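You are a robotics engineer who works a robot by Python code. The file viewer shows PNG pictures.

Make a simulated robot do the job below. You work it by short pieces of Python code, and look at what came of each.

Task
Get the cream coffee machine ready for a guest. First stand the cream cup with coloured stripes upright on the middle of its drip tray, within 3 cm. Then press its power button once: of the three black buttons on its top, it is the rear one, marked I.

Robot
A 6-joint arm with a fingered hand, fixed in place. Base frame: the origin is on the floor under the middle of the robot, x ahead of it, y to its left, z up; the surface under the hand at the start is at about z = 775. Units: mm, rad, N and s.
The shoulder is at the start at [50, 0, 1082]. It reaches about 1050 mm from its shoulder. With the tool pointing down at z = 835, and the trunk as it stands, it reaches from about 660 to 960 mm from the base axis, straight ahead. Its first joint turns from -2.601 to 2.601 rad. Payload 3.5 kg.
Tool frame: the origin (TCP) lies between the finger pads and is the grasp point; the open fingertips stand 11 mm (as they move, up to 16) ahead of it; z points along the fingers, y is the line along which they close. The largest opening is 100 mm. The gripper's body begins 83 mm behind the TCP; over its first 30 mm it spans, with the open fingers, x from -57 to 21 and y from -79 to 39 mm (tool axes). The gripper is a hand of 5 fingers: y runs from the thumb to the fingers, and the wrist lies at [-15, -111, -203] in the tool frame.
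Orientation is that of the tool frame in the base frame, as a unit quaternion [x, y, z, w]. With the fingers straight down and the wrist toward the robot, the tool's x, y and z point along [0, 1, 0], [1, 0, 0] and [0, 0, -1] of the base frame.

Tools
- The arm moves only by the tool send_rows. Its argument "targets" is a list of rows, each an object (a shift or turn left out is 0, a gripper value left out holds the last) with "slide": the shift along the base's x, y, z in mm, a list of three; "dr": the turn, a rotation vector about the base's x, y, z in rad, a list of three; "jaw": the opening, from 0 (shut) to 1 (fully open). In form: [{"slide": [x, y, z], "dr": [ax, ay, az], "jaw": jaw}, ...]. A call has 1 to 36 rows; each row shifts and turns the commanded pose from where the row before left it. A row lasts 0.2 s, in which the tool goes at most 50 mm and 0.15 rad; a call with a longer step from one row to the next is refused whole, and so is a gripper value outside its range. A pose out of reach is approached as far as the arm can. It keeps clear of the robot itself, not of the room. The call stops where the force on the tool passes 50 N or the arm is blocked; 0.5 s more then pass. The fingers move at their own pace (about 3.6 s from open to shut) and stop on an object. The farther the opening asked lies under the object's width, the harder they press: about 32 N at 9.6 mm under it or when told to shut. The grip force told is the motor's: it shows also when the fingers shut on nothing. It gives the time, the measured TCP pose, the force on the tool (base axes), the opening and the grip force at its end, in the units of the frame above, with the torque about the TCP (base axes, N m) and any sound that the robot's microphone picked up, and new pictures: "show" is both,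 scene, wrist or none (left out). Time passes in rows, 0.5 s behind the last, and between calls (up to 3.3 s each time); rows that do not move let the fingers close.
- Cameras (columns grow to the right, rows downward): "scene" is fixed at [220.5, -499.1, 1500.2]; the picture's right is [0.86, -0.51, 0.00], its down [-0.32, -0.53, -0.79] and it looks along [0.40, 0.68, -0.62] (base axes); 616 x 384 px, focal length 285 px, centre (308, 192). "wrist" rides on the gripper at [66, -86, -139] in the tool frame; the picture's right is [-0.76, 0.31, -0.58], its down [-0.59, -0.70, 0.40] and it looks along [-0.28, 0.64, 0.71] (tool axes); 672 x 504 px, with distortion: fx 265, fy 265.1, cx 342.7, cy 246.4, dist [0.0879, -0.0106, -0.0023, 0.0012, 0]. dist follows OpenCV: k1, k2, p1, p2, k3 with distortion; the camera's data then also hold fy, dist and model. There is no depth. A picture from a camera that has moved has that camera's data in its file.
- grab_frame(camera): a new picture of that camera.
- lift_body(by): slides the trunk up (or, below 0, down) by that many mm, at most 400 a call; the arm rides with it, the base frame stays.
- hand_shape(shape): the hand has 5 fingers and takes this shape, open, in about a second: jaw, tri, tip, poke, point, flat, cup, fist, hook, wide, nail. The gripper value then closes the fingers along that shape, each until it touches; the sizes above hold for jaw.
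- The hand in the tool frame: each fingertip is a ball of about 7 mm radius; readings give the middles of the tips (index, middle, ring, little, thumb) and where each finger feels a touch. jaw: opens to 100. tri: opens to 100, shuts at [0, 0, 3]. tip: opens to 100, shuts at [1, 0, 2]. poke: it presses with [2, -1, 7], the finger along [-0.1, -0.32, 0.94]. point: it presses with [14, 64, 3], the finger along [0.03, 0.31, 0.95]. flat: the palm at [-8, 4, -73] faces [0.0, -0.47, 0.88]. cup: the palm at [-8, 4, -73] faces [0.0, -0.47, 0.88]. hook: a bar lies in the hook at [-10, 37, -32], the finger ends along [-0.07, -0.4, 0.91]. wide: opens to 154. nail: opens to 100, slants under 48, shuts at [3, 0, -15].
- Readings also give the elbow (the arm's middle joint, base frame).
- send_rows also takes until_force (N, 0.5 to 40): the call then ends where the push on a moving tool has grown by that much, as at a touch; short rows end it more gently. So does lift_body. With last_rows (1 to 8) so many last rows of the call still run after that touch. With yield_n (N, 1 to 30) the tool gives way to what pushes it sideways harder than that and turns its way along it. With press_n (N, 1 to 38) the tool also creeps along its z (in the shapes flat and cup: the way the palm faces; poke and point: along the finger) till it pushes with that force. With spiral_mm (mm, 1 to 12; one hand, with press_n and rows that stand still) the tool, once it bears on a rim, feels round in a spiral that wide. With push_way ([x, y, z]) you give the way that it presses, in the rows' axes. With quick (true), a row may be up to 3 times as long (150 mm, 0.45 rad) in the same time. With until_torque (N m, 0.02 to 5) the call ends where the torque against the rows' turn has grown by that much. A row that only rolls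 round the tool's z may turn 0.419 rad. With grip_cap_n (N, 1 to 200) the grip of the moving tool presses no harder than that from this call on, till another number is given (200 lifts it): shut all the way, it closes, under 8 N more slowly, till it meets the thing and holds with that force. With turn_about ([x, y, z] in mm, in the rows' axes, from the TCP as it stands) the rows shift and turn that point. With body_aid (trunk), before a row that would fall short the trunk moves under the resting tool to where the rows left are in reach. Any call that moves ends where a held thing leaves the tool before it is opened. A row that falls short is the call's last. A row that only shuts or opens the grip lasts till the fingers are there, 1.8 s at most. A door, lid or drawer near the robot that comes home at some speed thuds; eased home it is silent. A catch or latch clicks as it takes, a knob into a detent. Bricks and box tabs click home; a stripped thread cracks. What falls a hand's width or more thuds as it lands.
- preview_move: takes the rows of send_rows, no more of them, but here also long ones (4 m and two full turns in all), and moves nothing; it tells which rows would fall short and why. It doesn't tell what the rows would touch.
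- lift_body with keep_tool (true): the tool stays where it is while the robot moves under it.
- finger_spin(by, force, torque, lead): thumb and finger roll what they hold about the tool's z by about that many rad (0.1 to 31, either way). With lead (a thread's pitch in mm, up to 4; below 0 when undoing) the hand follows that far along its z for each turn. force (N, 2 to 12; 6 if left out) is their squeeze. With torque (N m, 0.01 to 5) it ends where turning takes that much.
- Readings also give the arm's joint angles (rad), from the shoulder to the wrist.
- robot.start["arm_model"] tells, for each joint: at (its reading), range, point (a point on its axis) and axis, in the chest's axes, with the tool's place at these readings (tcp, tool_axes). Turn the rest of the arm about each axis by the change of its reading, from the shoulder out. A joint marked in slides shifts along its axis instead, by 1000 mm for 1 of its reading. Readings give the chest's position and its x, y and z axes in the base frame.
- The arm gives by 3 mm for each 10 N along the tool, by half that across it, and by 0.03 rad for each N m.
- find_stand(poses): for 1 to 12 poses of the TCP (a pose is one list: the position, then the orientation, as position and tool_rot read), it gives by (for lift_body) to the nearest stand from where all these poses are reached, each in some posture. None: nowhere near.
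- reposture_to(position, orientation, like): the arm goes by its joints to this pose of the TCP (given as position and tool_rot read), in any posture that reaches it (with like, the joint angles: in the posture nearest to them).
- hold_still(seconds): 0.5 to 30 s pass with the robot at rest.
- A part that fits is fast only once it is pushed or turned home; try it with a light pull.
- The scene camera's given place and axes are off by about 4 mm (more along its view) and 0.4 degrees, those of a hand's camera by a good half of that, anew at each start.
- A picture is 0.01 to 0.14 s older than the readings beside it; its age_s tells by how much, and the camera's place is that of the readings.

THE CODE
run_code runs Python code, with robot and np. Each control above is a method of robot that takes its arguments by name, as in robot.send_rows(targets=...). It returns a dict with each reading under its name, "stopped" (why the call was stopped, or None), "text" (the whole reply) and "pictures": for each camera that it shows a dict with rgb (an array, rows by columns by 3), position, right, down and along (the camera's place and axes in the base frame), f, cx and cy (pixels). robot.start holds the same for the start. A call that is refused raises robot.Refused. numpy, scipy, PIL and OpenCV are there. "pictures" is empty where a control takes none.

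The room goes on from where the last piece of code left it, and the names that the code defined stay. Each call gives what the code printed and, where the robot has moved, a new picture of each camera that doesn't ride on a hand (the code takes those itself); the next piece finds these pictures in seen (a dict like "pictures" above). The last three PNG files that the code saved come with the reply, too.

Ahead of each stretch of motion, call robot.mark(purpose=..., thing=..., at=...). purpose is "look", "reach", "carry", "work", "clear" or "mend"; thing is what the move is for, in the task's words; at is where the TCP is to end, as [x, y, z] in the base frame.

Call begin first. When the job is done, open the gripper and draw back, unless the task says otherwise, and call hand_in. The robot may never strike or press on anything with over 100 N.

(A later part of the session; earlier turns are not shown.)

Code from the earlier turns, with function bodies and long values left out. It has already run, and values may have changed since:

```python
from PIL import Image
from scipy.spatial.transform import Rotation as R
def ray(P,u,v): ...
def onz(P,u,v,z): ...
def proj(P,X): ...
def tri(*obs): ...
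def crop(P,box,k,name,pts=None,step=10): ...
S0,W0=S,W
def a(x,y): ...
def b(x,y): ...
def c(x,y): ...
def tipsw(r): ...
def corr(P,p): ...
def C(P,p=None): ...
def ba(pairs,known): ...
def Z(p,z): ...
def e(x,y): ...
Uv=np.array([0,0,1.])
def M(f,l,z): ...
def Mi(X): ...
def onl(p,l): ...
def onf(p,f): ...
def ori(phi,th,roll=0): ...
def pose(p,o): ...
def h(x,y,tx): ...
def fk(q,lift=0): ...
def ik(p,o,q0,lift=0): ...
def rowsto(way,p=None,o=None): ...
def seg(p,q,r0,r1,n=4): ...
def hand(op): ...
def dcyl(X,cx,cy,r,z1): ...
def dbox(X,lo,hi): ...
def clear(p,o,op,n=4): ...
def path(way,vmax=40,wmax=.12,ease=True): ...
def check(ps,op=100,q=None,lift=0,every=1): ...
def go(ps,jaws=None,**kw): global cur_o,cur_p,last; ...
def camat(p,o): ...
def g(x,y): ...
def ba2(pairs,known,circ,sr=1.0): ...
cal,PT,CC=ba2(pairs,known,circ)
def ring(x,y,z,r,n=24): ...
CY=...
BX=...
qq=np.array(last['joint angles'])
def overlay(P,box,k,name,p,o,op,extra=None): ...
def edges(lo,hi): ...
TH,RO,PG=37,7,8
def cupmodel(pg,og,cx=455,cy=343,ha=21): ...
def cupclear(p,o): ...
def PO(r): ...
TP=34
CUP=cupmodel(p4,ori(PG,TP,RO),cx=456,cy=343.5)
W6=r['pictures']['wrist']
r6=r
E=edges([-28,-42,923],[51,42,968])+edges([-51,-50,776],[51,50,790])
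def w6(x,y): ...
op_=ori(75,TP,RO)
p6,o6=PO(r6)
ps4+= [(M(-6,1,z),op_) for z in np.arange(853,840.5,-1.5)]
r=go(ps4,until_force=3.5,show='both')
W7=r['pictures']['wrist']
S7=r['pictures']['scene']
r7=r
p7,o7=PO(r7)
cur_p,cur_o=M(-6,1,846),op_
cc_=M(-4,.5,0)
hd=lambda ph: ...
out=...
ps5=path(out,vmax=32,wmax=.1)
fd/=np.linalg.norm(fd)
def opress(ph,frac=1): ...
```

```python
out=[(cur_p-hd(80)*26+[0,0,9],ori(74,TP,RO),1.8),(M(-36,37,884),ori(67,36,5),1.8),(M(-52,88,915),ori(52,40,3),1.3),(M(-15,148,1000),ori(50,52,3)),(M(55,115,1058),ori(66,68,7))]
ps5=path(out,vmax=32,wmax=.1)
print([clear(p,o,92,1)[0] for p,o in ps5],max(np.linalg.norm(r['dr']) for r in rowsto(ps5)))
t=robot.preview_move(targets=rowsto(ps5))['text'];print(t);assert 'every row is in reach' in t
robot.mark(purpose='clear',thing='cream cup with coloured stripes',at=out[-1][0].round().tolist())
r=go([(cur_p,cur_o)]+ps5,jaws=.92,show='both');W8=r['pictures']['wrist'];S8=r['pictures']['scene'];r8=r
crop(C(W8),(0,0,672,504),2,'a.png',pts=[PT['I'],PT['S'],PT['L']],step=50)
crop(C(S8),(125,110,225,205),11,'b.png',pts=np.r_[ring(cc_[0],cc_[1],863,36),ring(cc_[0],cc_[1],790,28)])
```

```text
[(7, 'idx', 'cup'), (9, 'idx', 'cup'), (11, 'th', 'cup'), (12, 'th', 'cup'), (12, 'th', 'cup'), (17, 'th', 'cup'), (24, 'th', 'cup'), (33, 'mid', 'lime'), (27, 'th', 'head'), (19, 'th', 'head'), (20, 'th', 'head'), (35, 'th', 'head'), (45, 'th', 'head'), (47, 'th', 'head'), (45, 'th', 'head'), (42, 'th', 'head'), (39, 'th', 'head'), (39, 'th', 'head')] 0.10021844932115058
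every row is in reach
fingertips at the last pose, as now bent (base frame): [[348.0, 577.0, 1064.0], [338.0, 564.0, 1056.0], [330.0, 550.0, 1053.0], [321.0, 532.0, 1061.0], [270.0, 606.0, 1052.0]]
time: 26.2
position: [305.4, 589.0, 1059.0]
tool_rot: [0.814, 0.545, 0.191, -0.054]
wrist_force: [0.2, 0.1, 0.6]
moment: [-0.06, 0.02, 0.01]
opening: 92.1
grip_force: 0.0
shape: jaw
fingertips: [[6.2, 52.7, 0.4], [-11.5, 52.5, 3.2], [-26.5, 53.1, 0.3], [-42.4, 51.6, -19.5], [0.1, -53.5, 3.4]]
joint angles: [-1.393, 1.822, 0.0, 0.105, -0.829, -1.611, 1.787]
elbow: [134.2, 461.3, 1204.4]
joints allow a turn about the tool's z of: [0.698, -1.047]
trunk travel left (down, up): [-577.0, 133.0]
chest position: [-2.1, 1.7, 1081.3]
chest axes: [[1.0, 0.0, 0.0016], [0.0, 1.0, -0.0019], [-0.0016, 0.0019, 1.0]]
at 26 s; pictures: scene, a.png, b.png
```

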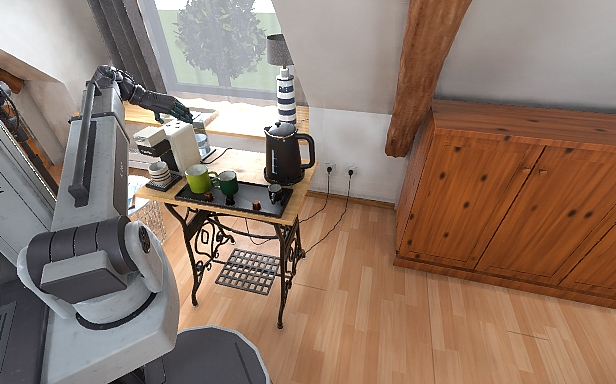

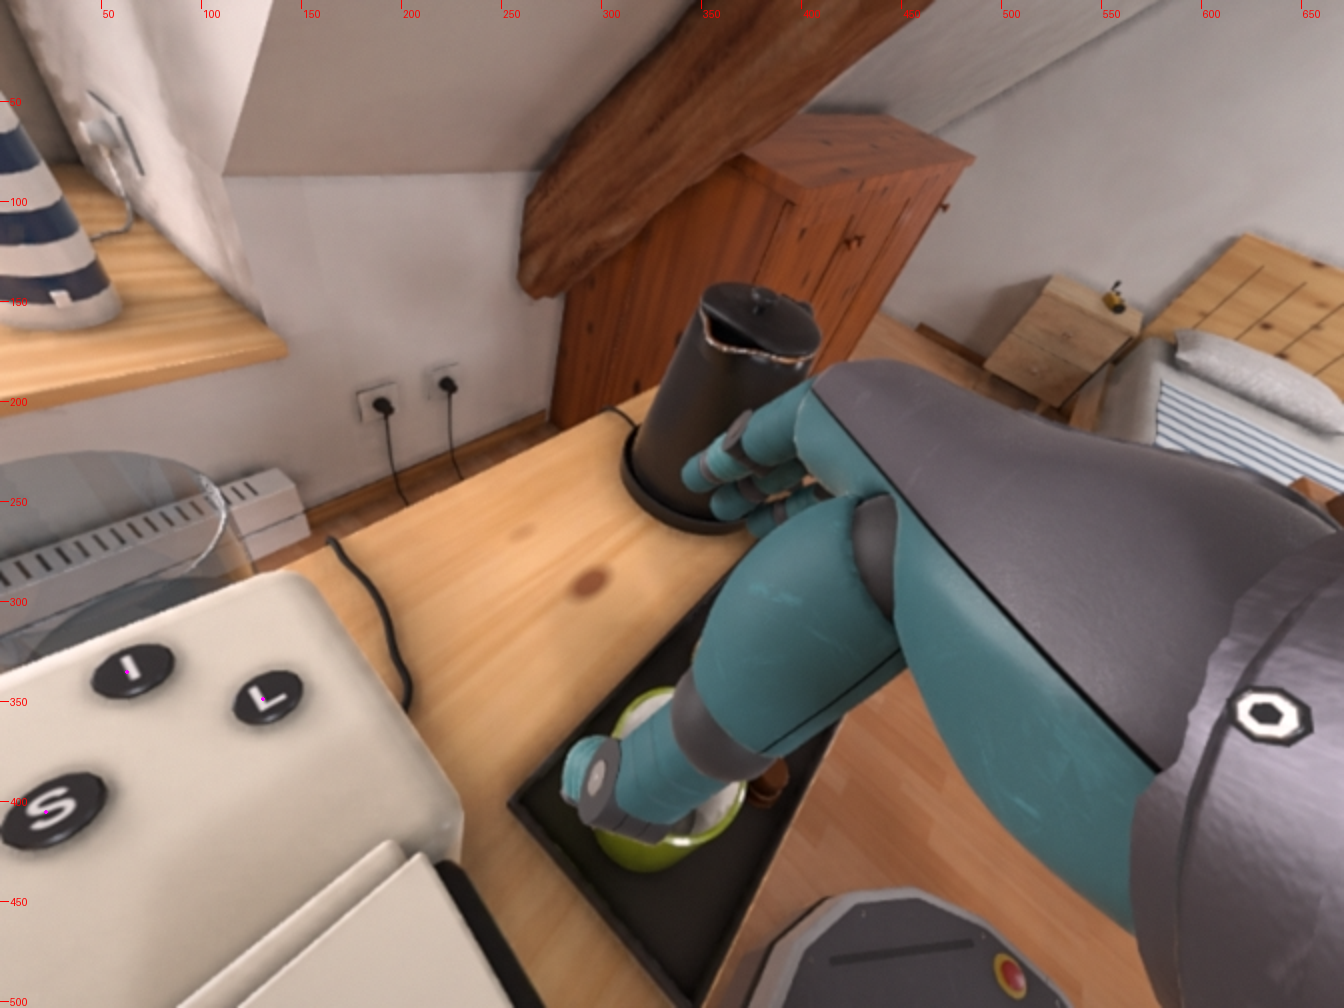

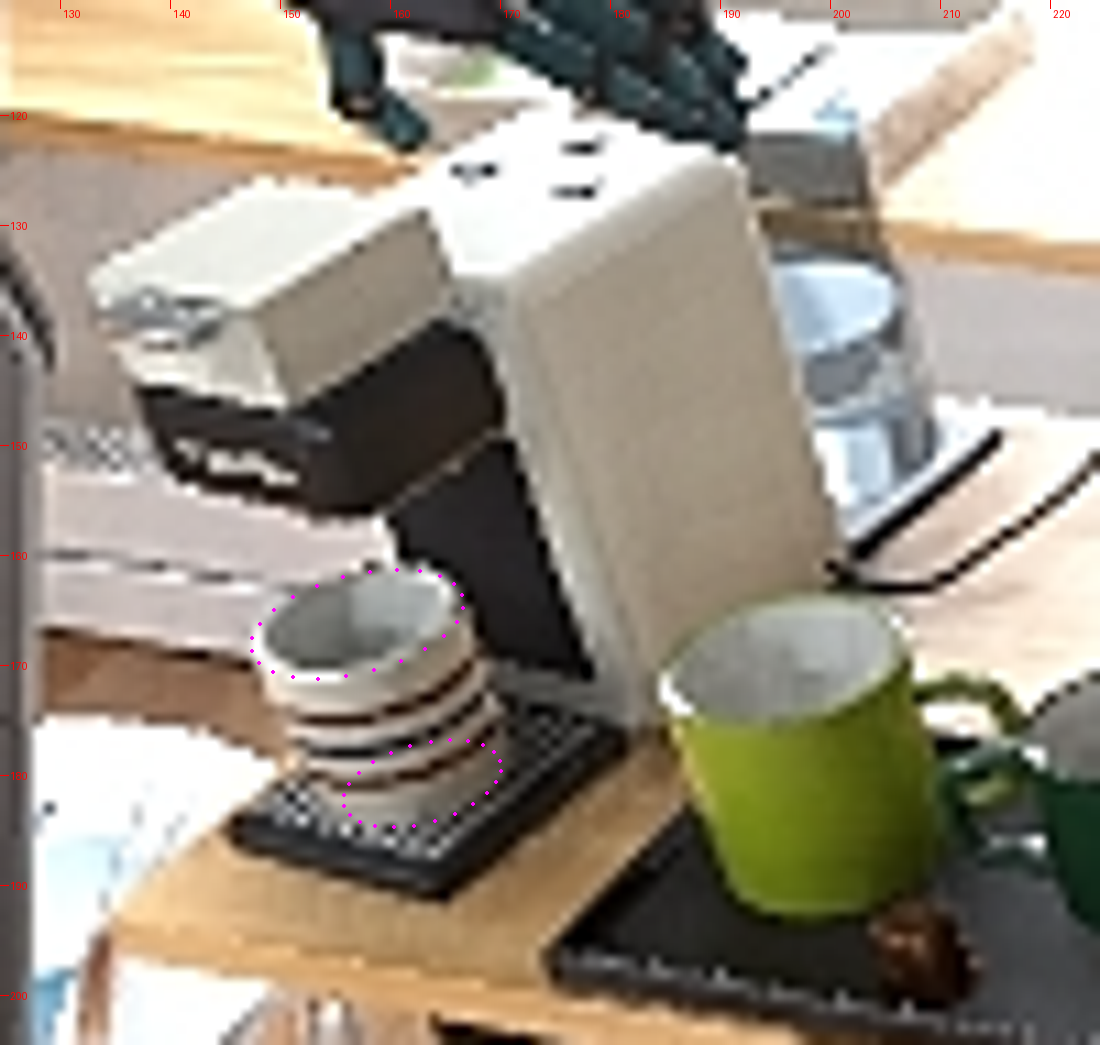

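```python
def w8(x,y): return (W8,x/2-.5,y/2-.5)
def TC(*obs): return tri(*[(C(P),u,v) for P,u,v in obs])
print('I',TC(w8(132,669),c(469,189),a(637,159)),TC(w8(132,669),c(469,189)))
print('L',TC(w8(268,696),c(570,294),a(628,207)),'S',TC(w8(53,808),c(371,262),a(517,184)))
BI=TC(w8(132,669),c(469,189),a(637,159))[0]
robot.mark(purpose='reach',thing='power button marked I',at=(BI+[0,0,25]).round().tolist())
last=robot.hand_shape(shape='poke');print(last['text'])
W9=robot.grab_frame(camera='wrist')['pictures']['wrist'];S9=robot.grab_frame(camera='scene')['pictures']['scene']
crop(C(W9),(220,150,520,450),3,'a.png',pts=tipsw(last),step=50)
crop(C(S9),(110,70,225,150),9,'b.png',pts=tipsw(last))
ob=opress(88);print(ob.apply(np.array(last['fingertips'])).round())
```

```text
I (array([318.9, 750. , 975.4]), [0.9, 0.7, 1.2]) (array([321.7, 751.7, 971.9]), [0.3, 0.3])
L (array([308.3, 710.6, 976. ]), [0.9, 0.8, 1.0]) S (array([278.5, 747.7, 976.3]), [0.9, 0.6, 0.7])
time: 27.8
position: [305.3, 589.0, 1058.9]
tool_rot: [0.814, 0.546, 0.192, -0.054]
wrist_force: [0.8, 0.3, -0.1]
moment: [0.02, -0.05, 0.01]
opening: 0.0
grip_force: 0.0
shape: poke
fingertips: [[2.2, 8.7, 2.3], [-9.0, -10.3, -27.8], [-25.5, -13.4, -31.6], [-38.6, -12.7, -41.5], [10.1, -0.2, -35.8]]
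joint angles: [-1.393, 1.822, 0.0, 0.105, -0.829, -1.609, 1.789]
elbow: [134.2, 461.3, 1204.4]
trunk travel left (down, up): [-577.0, 133.0]
chest position: [-2.1, 1.7, 1081.3]
chest axes: [[1.0, 0.0, 0.0016], [0.0, 1.0, -0.0019], [-0.0016, 0.0019, 1.0]]
[[  9.   2.   1.]
 [-19. -11.  22.]
 [-23. -28.  23.]
 [-26. -41.  31.]
 [-12.   7.  35.]]
at 28 s; pictures: scene, a.png, b.png
```

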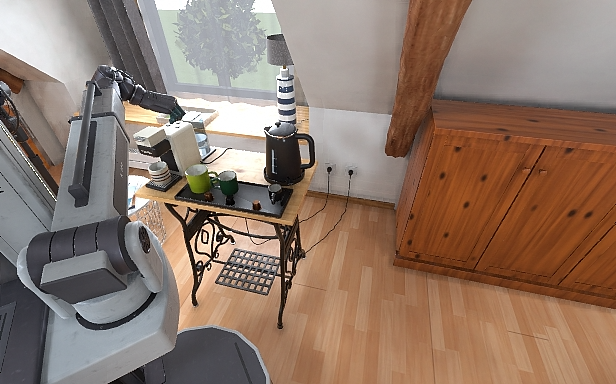

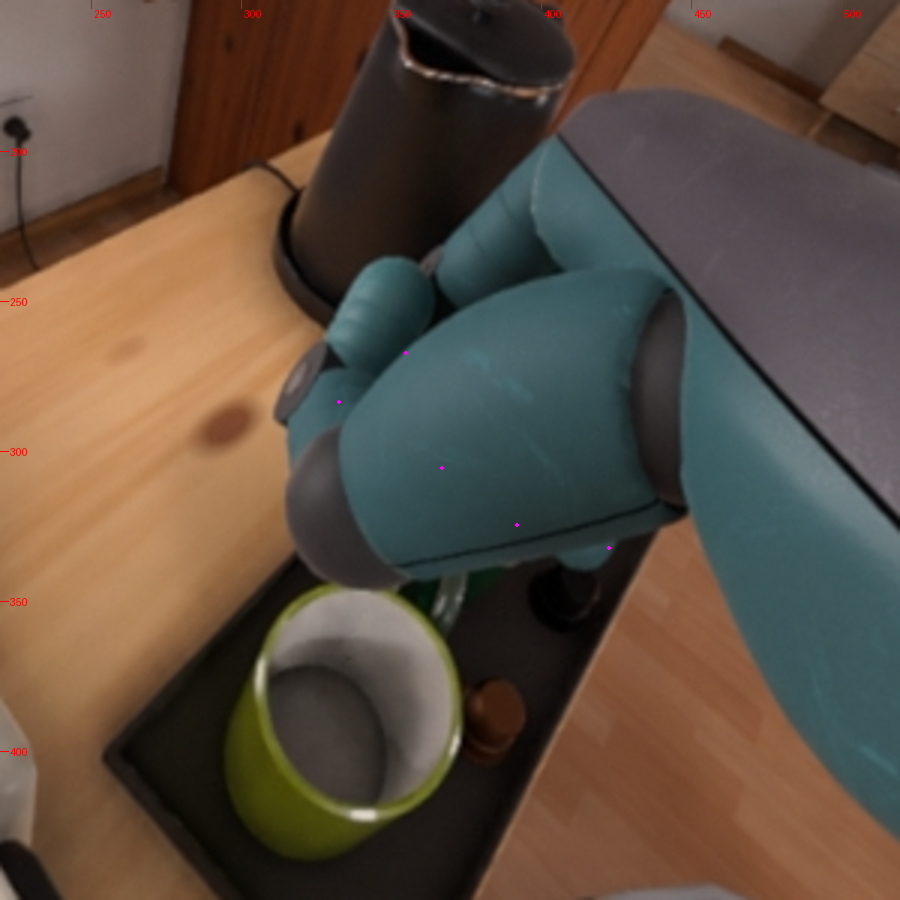

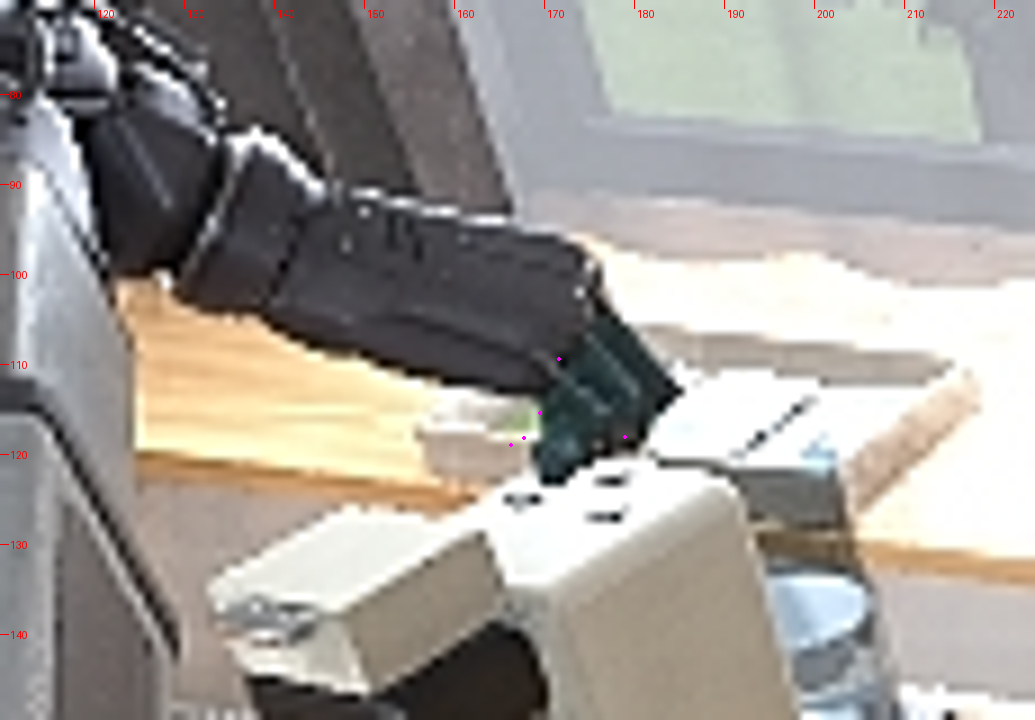

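```python
BI=np.array([319.5,750.3,975.])
ob=opress(88,.7)
tip=np.array([2.5,3,1.])
pb=BI+[0,0,7+20]-ob.apply(tip)
ps=path([(np.array([316,715,1040.]),R.from_rotvec((ob*cur_o.inv()).as_rotvec()*.8)*cur_o),(pb,ob,1.4)],vmax=32,wmax=.1)
for p,o in ps: print(Mi(p).round(),ik(p,o,np.array(last['joint angles']))[[0,3,5,6]].round(3),clear(p,o,10,2))
t=robot.preview_move(targets=rowsto(ps+[(pb-[0,0,30],ob)]))['text'];print(t);assert 'every row is in reach' in t
r=go(ps,show='both');W10=r['pictures']['wrist'];S10=r['pictures']['scene'];r10=r
print(tipsw(r).round(1))
crop(C(W10),(200,150,560,504),3,'a.png',pts=np.r_[tipsw(r)[:1],[BI,PT['S'],PT['L']]],step=50)
crop(C(S10),(110,70,225,150),9,'b.png',pts=np.r_[tipsw(r),[BI]])
```

```text
[  63.  107. 1058.] [-1.403  0.118 -1.612  1.777] [(59, 'th', 'head'), (75, 'th', 'body')]
[  79.   92. 1057.] [-1.404  0.14  -1.603  1.731] [(51, 'th', 'head'), (69, 'th', 'body')]
[ 100.   71. 1054.] [-1.406  0.17  -1.588  1.659] [(50, 'th', 'head'), (63, 'th', 'body')]
[ 122.   49. 1050.] [-1.408  0.199 -1.572  1.579] [(57, 'th', 'body'), (59, 'th', 'head')]
[ 138.   32. 1043.] [-1.411  0.223 -1.557  1.514] [(51, 'th', 'body'), (55, 'mid', 'body')]
[ 150.   17. 1034.] [-1.414  0.241 -1.543  1.474] [(41, 'th', 'body'), (46, 'mid', 'body')]
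[ 159.    7. 1020.] [-1.417  0.252 -1.528  1.46 ] [(27, 'th', 'body'), (32, 'mid', 'body')]
[ 163.    2. 1008.] [-1.418  0.257 -1.516  1.454] [(15, 'th', 'body'), (21, 'mid', 'body')]
[ 165.   -0. 1002.] [-1.419  0.259 -1.51   1.45 ] [(9, 'th', 'body'), (15, 'mid', 'body')]
every row is in reach
fingertips at the last pose, as now bent (base frame): [[326.0, 749.0, 973.0], [301.0, 736.0, 998.0], [297.0, 720.0, 1000.0], [295.0, 707.0, 1007.0], [310.0, 755.0, 1009.0]]
time: 30.1
position: [317.6, 747.4, 1001.9]
tool_rot: [0.714, 0.689, 0.106, 0.058]
wrist_force: [0.5, -0.2, -0.2]
moment: [0.01, 0.01, 0.01]
opening: 0.0
grip_force: 0.1
shape: poke
fingertips: [[3.6, 1.9, -0.5], [-9.1, -11.8, -32.8], [-23.6, -16.8, -40.8], [-34.9, -15.9, -48.9], [7.4, -3.4, -38.8]]
joint angles: [-1.414, 1.698, 0.0, 0.257, -0.859, -1.504, 1.447]
elbow: [148.3, 621.3, 1157.8]
joints allow a turn about the tool's z of: [0.698, -2.793]
trunk travel left (down, up): [-577.0, 133.0]
chest position: [-2.1, 2.1, 1081.3]
chest axes: [[1.0, 0.0, 0.0016], [0.0, 1.0, -0.0023], [-0.0016, 0.0023, 1.0]]
[[ 319.4  750.9 1003.1]
 [ 298.3  736.8 1030.4]
 [ 291.2  722.  1036. ]
 [ 289.9  710.2 1043.2]
 [ 305.5  752.5 1039.3]]
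at 30 s; pictures: scene, a.png, b.png
```

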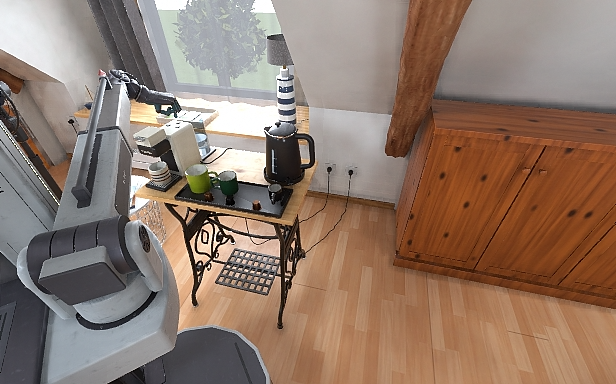

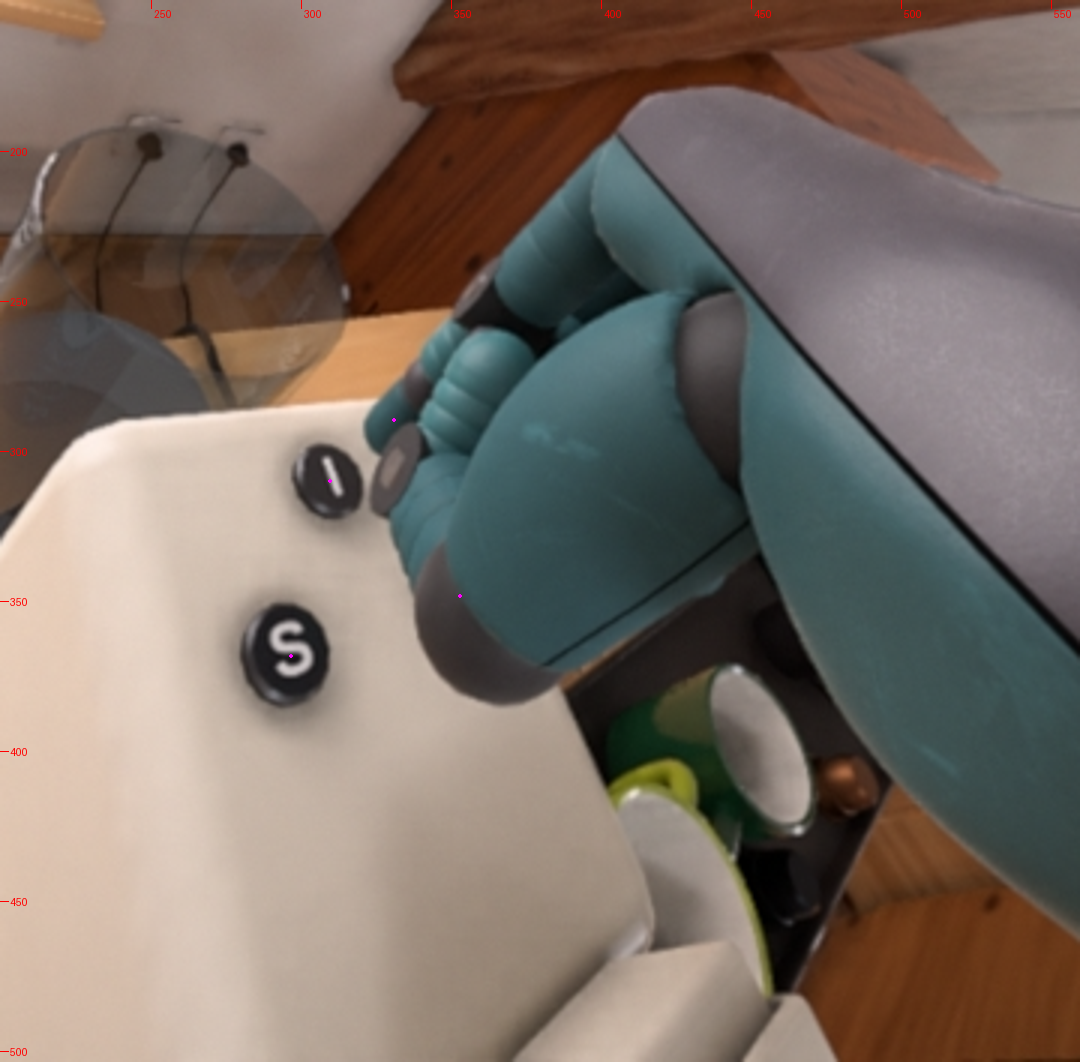

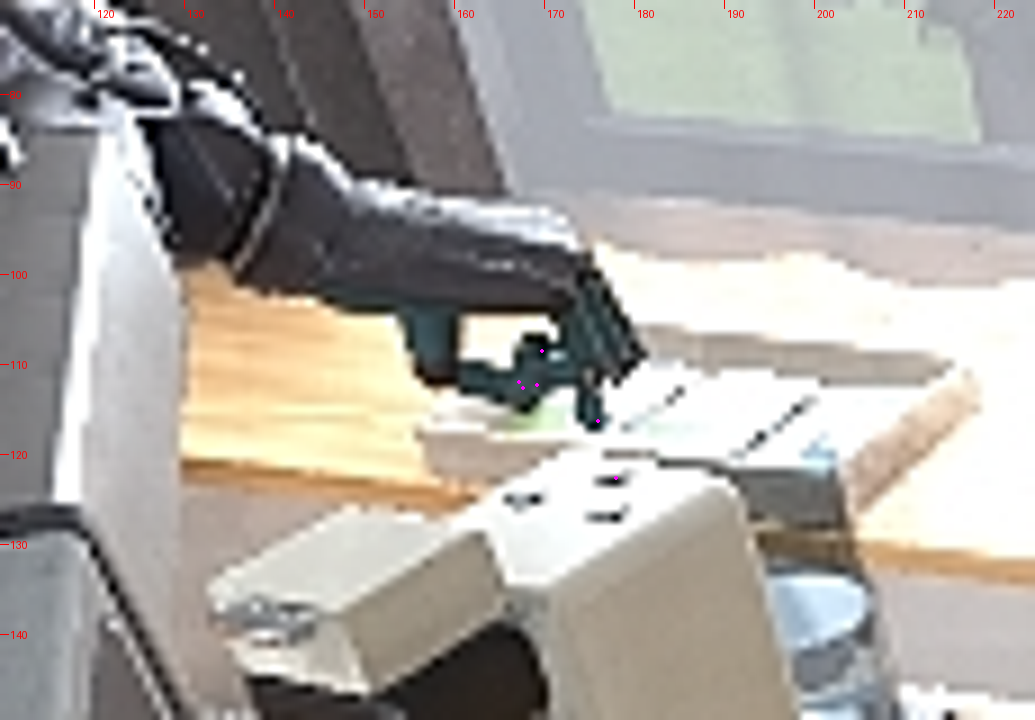

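```python
robot.mark(purpose='work',thing='power button marked I',at=(cur_p-[0,0,24]).round().tolist())
rows=[{'slide':[0,0,-d]} for d in [4,5,5,3]+[1.2]*14]+[{'slide':[0,0,d]} for d in (8,12,12)]
r=last=robot.send_rows(targets=rows,until_force=8,last_rows=3,show='both');print(r['text']);print(r['stopped'])
cur_p=np.array([cur_p[0],cur_p[1],r['position'][2]])
W11=r['pictures']['wrist'];S11=r['pictures']['scene']
crop(W11,(150,150,560,504),3,'a.png',step=50)
crop(S11,(110,70,235,205),8,'b.png')
```

```text
time: 34.3
position: [316.9, 747.0, 1011.5]
tool_rot: [0.713, 0.69, 0.107, 0.057]
wrist_force: [0.4, 0.0, -0.4]
moment: [0.01, -0.01, 0.0]
opening: 0.0
grip_force: 0.2
shape: poke
fingertips: [[3.6, 1.9, -0.5], [-9.1, -11.8, -32.8], [-23.6, -16.8, -40.8], [-34.9, -15.9, -48.9], [7.4, -3.4, -38.8]]
joint angles: [-1.415, 1.71, 0.0, 0.257, -0.859, -1.513, 1.438]
elbow: [148.3, 622.7, 1171.4]
joints allow a turn about the tool's z of: [0.698, -2.618]
a touch in row 13; it went on from row 19
trunk travel left (down, up): [-577.0, 133.0]
chest position: [-2.1, 2.1, 1081.3]
chest axes: [[1.0, 0.0, 0.0015], [0.0, 1.0, -0.0023], [-0.0015, 0.0023, 1.0]]
heard: click
None
at 34 s; pictures: scene, a.png, b.png
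```

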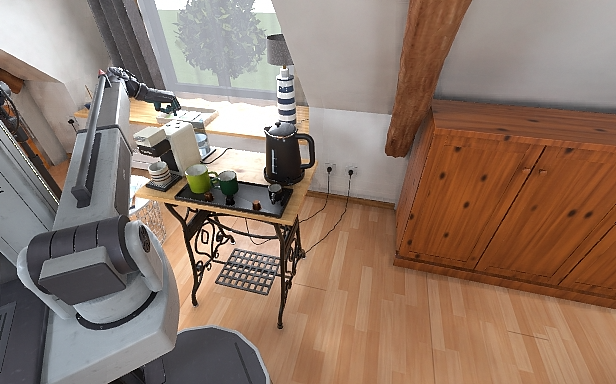

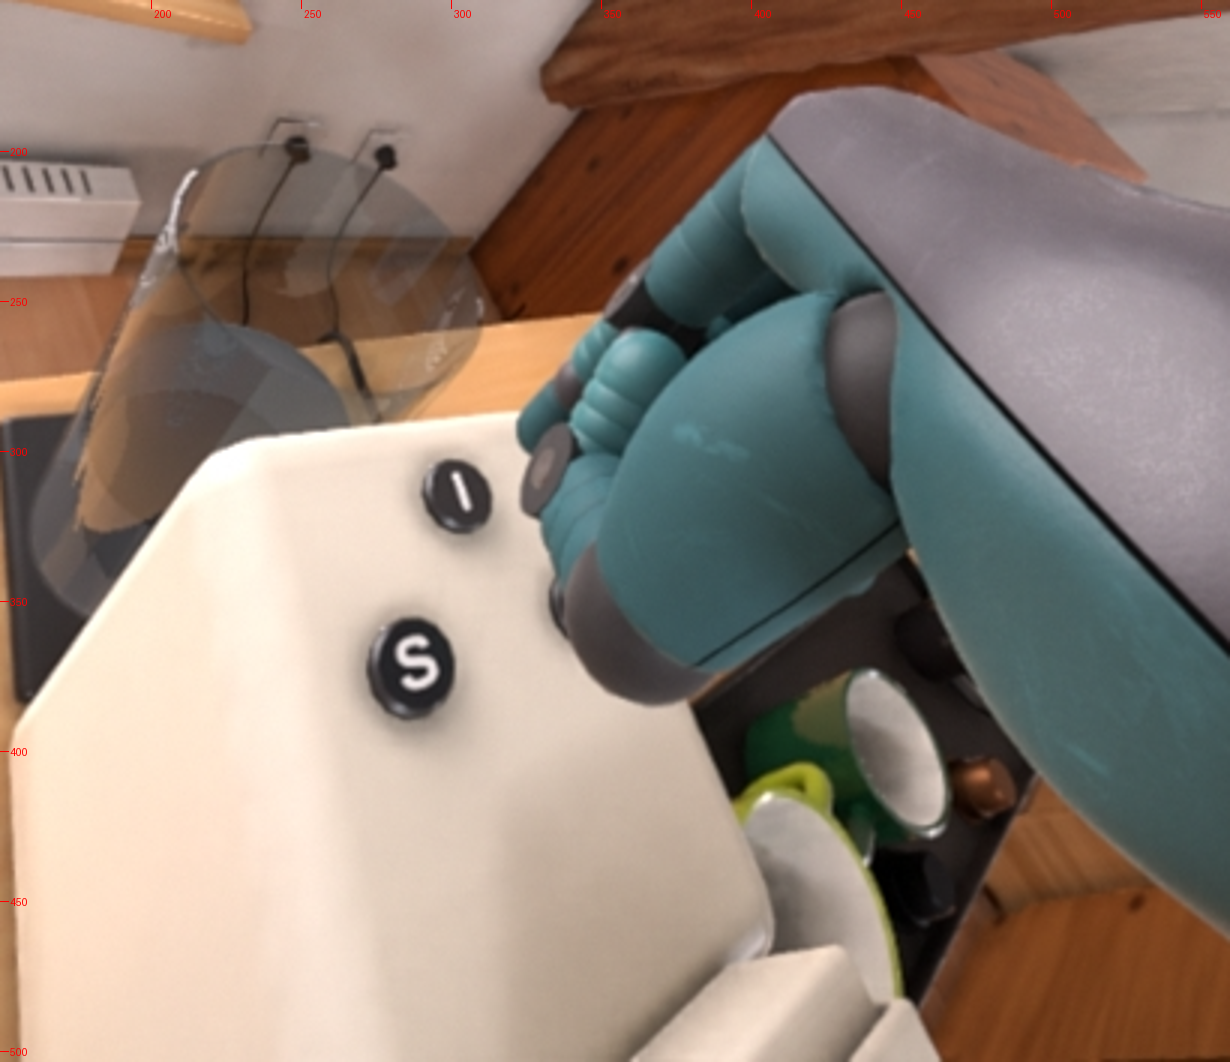

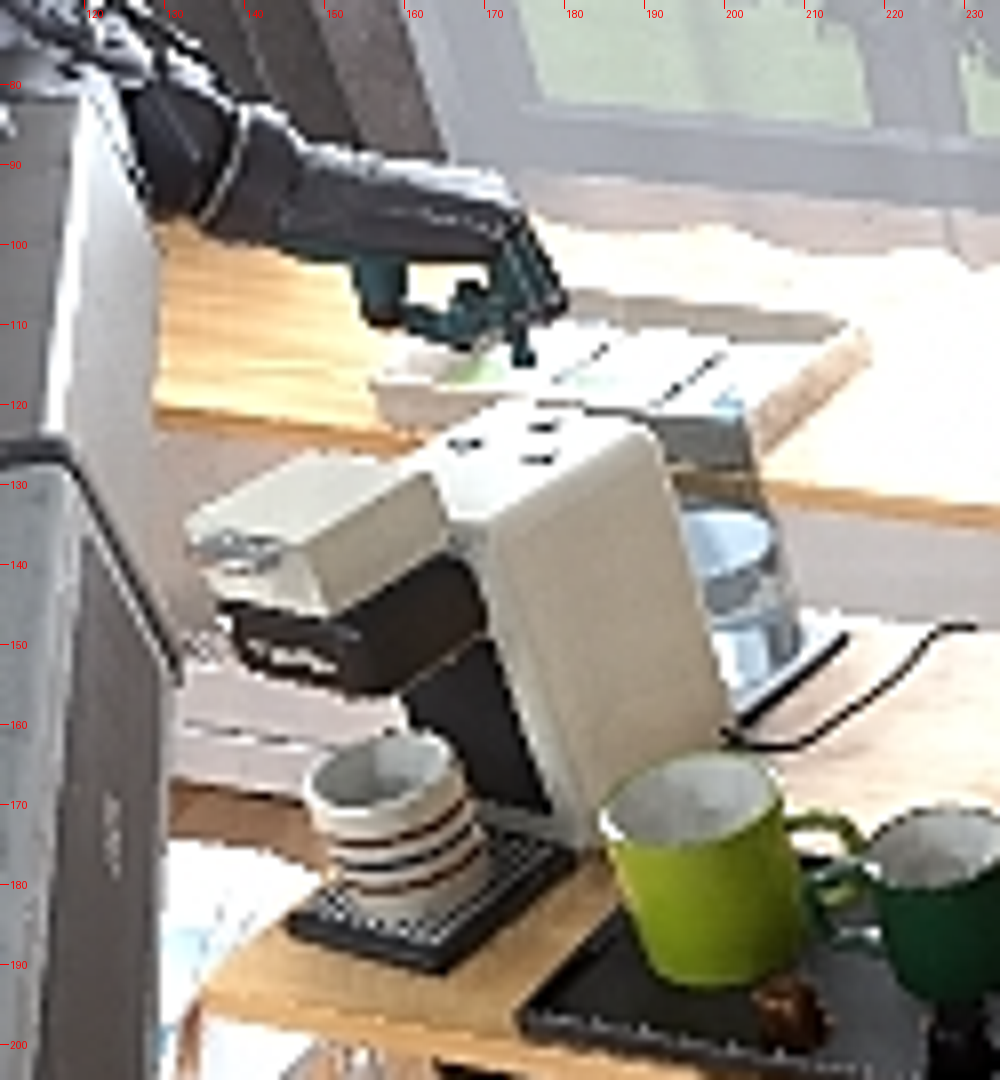

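```python
pe=np.array([265,625,1125.])
robot.mark(purpose='clear',thing='cream coffee machine',at=pe.tolist())
ps=path([(cur_p+[-8,-20,50],ob),(pe,ob)],vmax=35)
t=robot.preview_move(targets=rowsto(ps))['text'];assert 'every row is in reach' in t,t
r=go(ps,jaws=1.0)
last=robot.hand_shape(shape='jaw');print(last['text'])
fr=[robot.grab_frame(camera='scene')['pictures']['scene'] for _ in range(4)]
W12=robot.grab_frame(camera='wrist')['pictures']['wrist']
ims=[np.array(Image.fromarray(P['rgb']).crop((128,120,178,195)).resize((400,600),Image.BICUBIC)) for P in [S8,S10]+fr]
Image.fromarray(np.vstack([np.hstack(ims[:3]),np.hstack(ims[3:])])).save('a.png')
Image.fromarray(np.vstack([np.array(Image.fromarray(P['rgb']).crop((120,110,330,230)).resize((1050,600),Image.BICUBIC)) for P in (S0,fr[-1])])).save('b.png')
crop(W12,(0,0,672,504),2,'c.png',step=100)
```

```text
time: 36.2
position: [266.6, 624.7, 1126.4]
tool_rot: [0.713, 0.691, 0.105, 0.058]
wrist_force: [-0.6, -0.2, -0.4]
moment: [-0.02, 0.02, 0.04]
opening: 0.0
grip_force: 0.1
shape: poke
fingertips: [[3.6, 1.9, -0.5], [-9.1, -11.8, -32.8], [-23.6, -16.8, -40.8], [-34.9, -15.9, -48.9], [7.4, -3.4, -38.8]]
joint angles: [-1.466, 1.916, 0.0, 0.159, -0.871, -1.686, 1.309]
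elbow: [103.4, 505.0, 1263.5]
joints allow a turn about the tool's z of: [0.524, -2.269]
trunk travel left (down, up): [-577.0, 133.0]
chest position: [-2.2, 1.7, 1081.3]
chest axes: [[1.0, 0.0, 0.0017], [0.0, 1.0, -0.002], [-0.0017, 0.002, 1.0]]
time: 37.1
position: [266.7, 624.9, 1126.0]
tool_rot: [0.712, 0.692, 0.104, 0.059]
wrist_force: [0.6, 0.1, 0.0]
moment: [-0.01, -0.06, -0.02]
opening: 96.4
grip_force: 0.2
shape: jaw
fingertips: [[6.1, 53.2, 0.2], [-10.4, 55.0, 3.6], [-28.4, 52.0, 2.1], [-43.3, 44.7, -15.7], [0.9, -55.3, 3.8]]
joint angles: [-1.466, 1.915, 0.0, 0.161, -0.871, -1.688, 1.307]
elbow: [103.4, 505.0, 1263.5]
trunk travel left (down, up): [-577.0, 133.0]
chest position: [-2.2, 1.8, 1081.3]
chest axes: [[1.0, 0.0, 0.0016], [0.0, 1.0, -0.002], [-0.0016, 0.002, 1.0]]
at 37 s; pictures: scene, a.png, b.png, c.png
```

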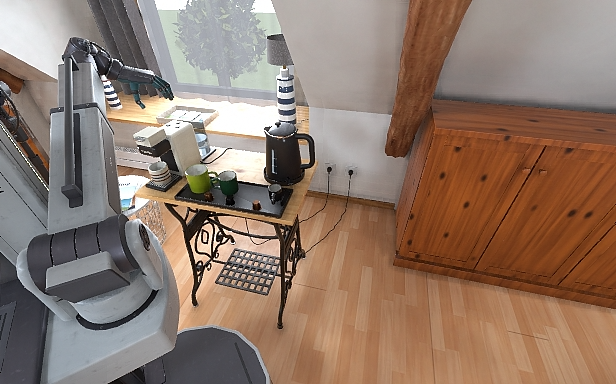

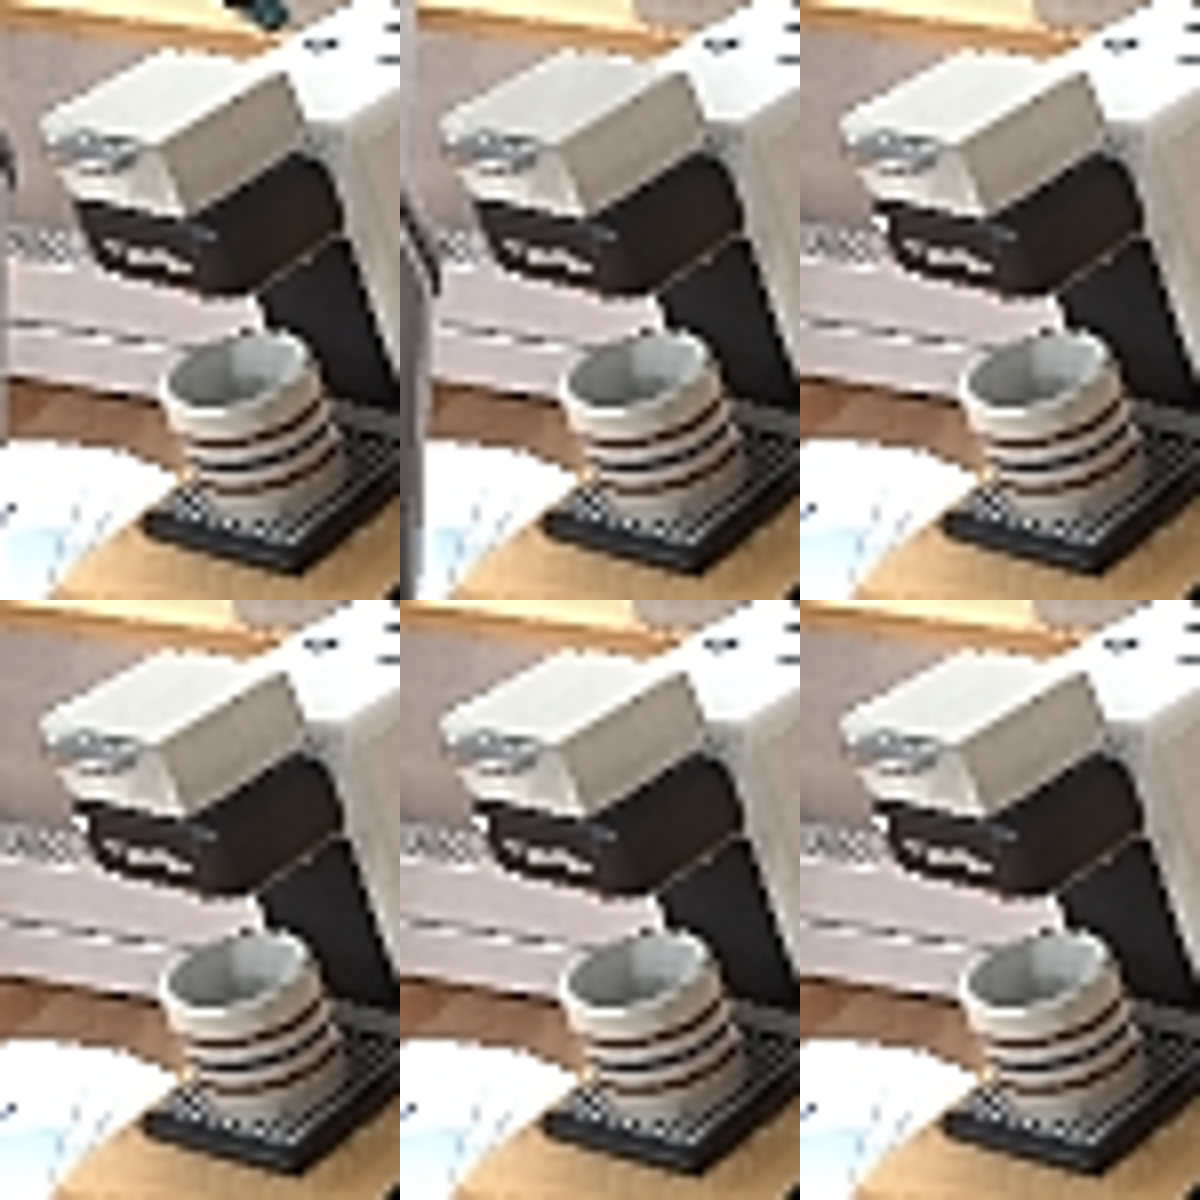

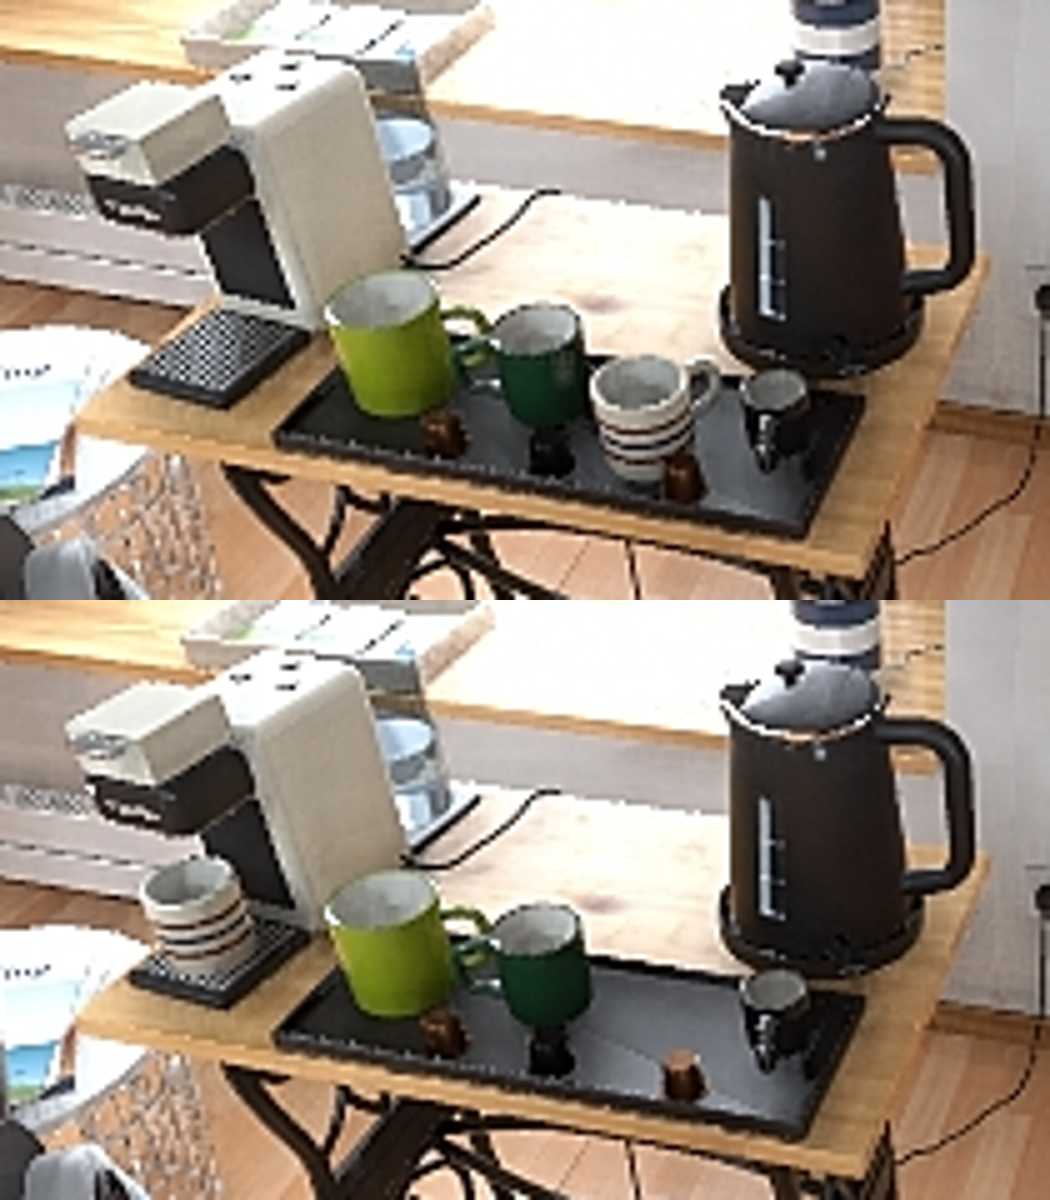

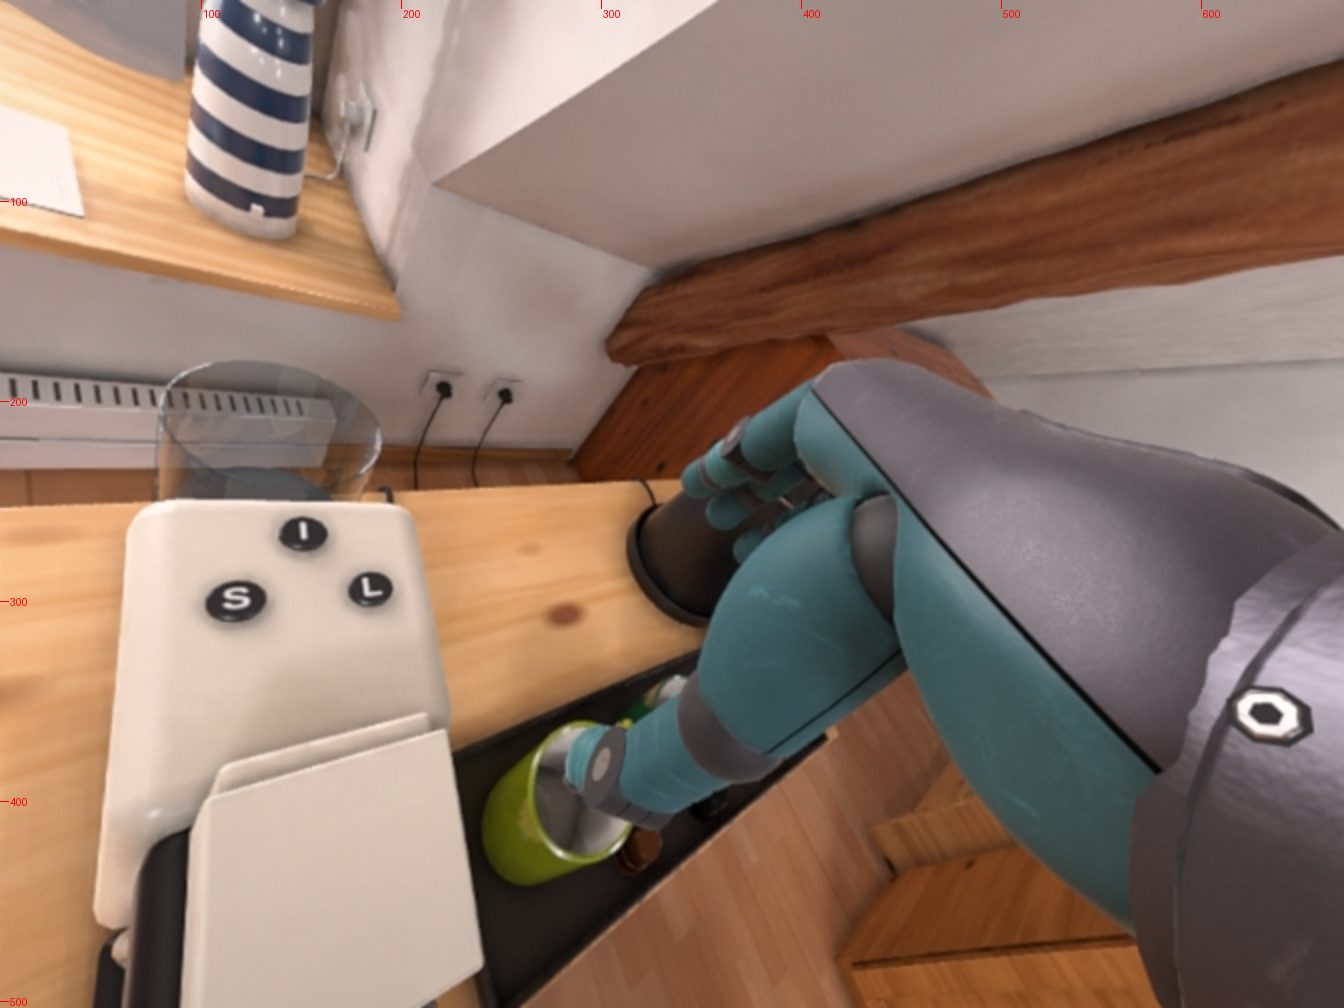

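Request:
hand_in()

```text
Handed in.
```

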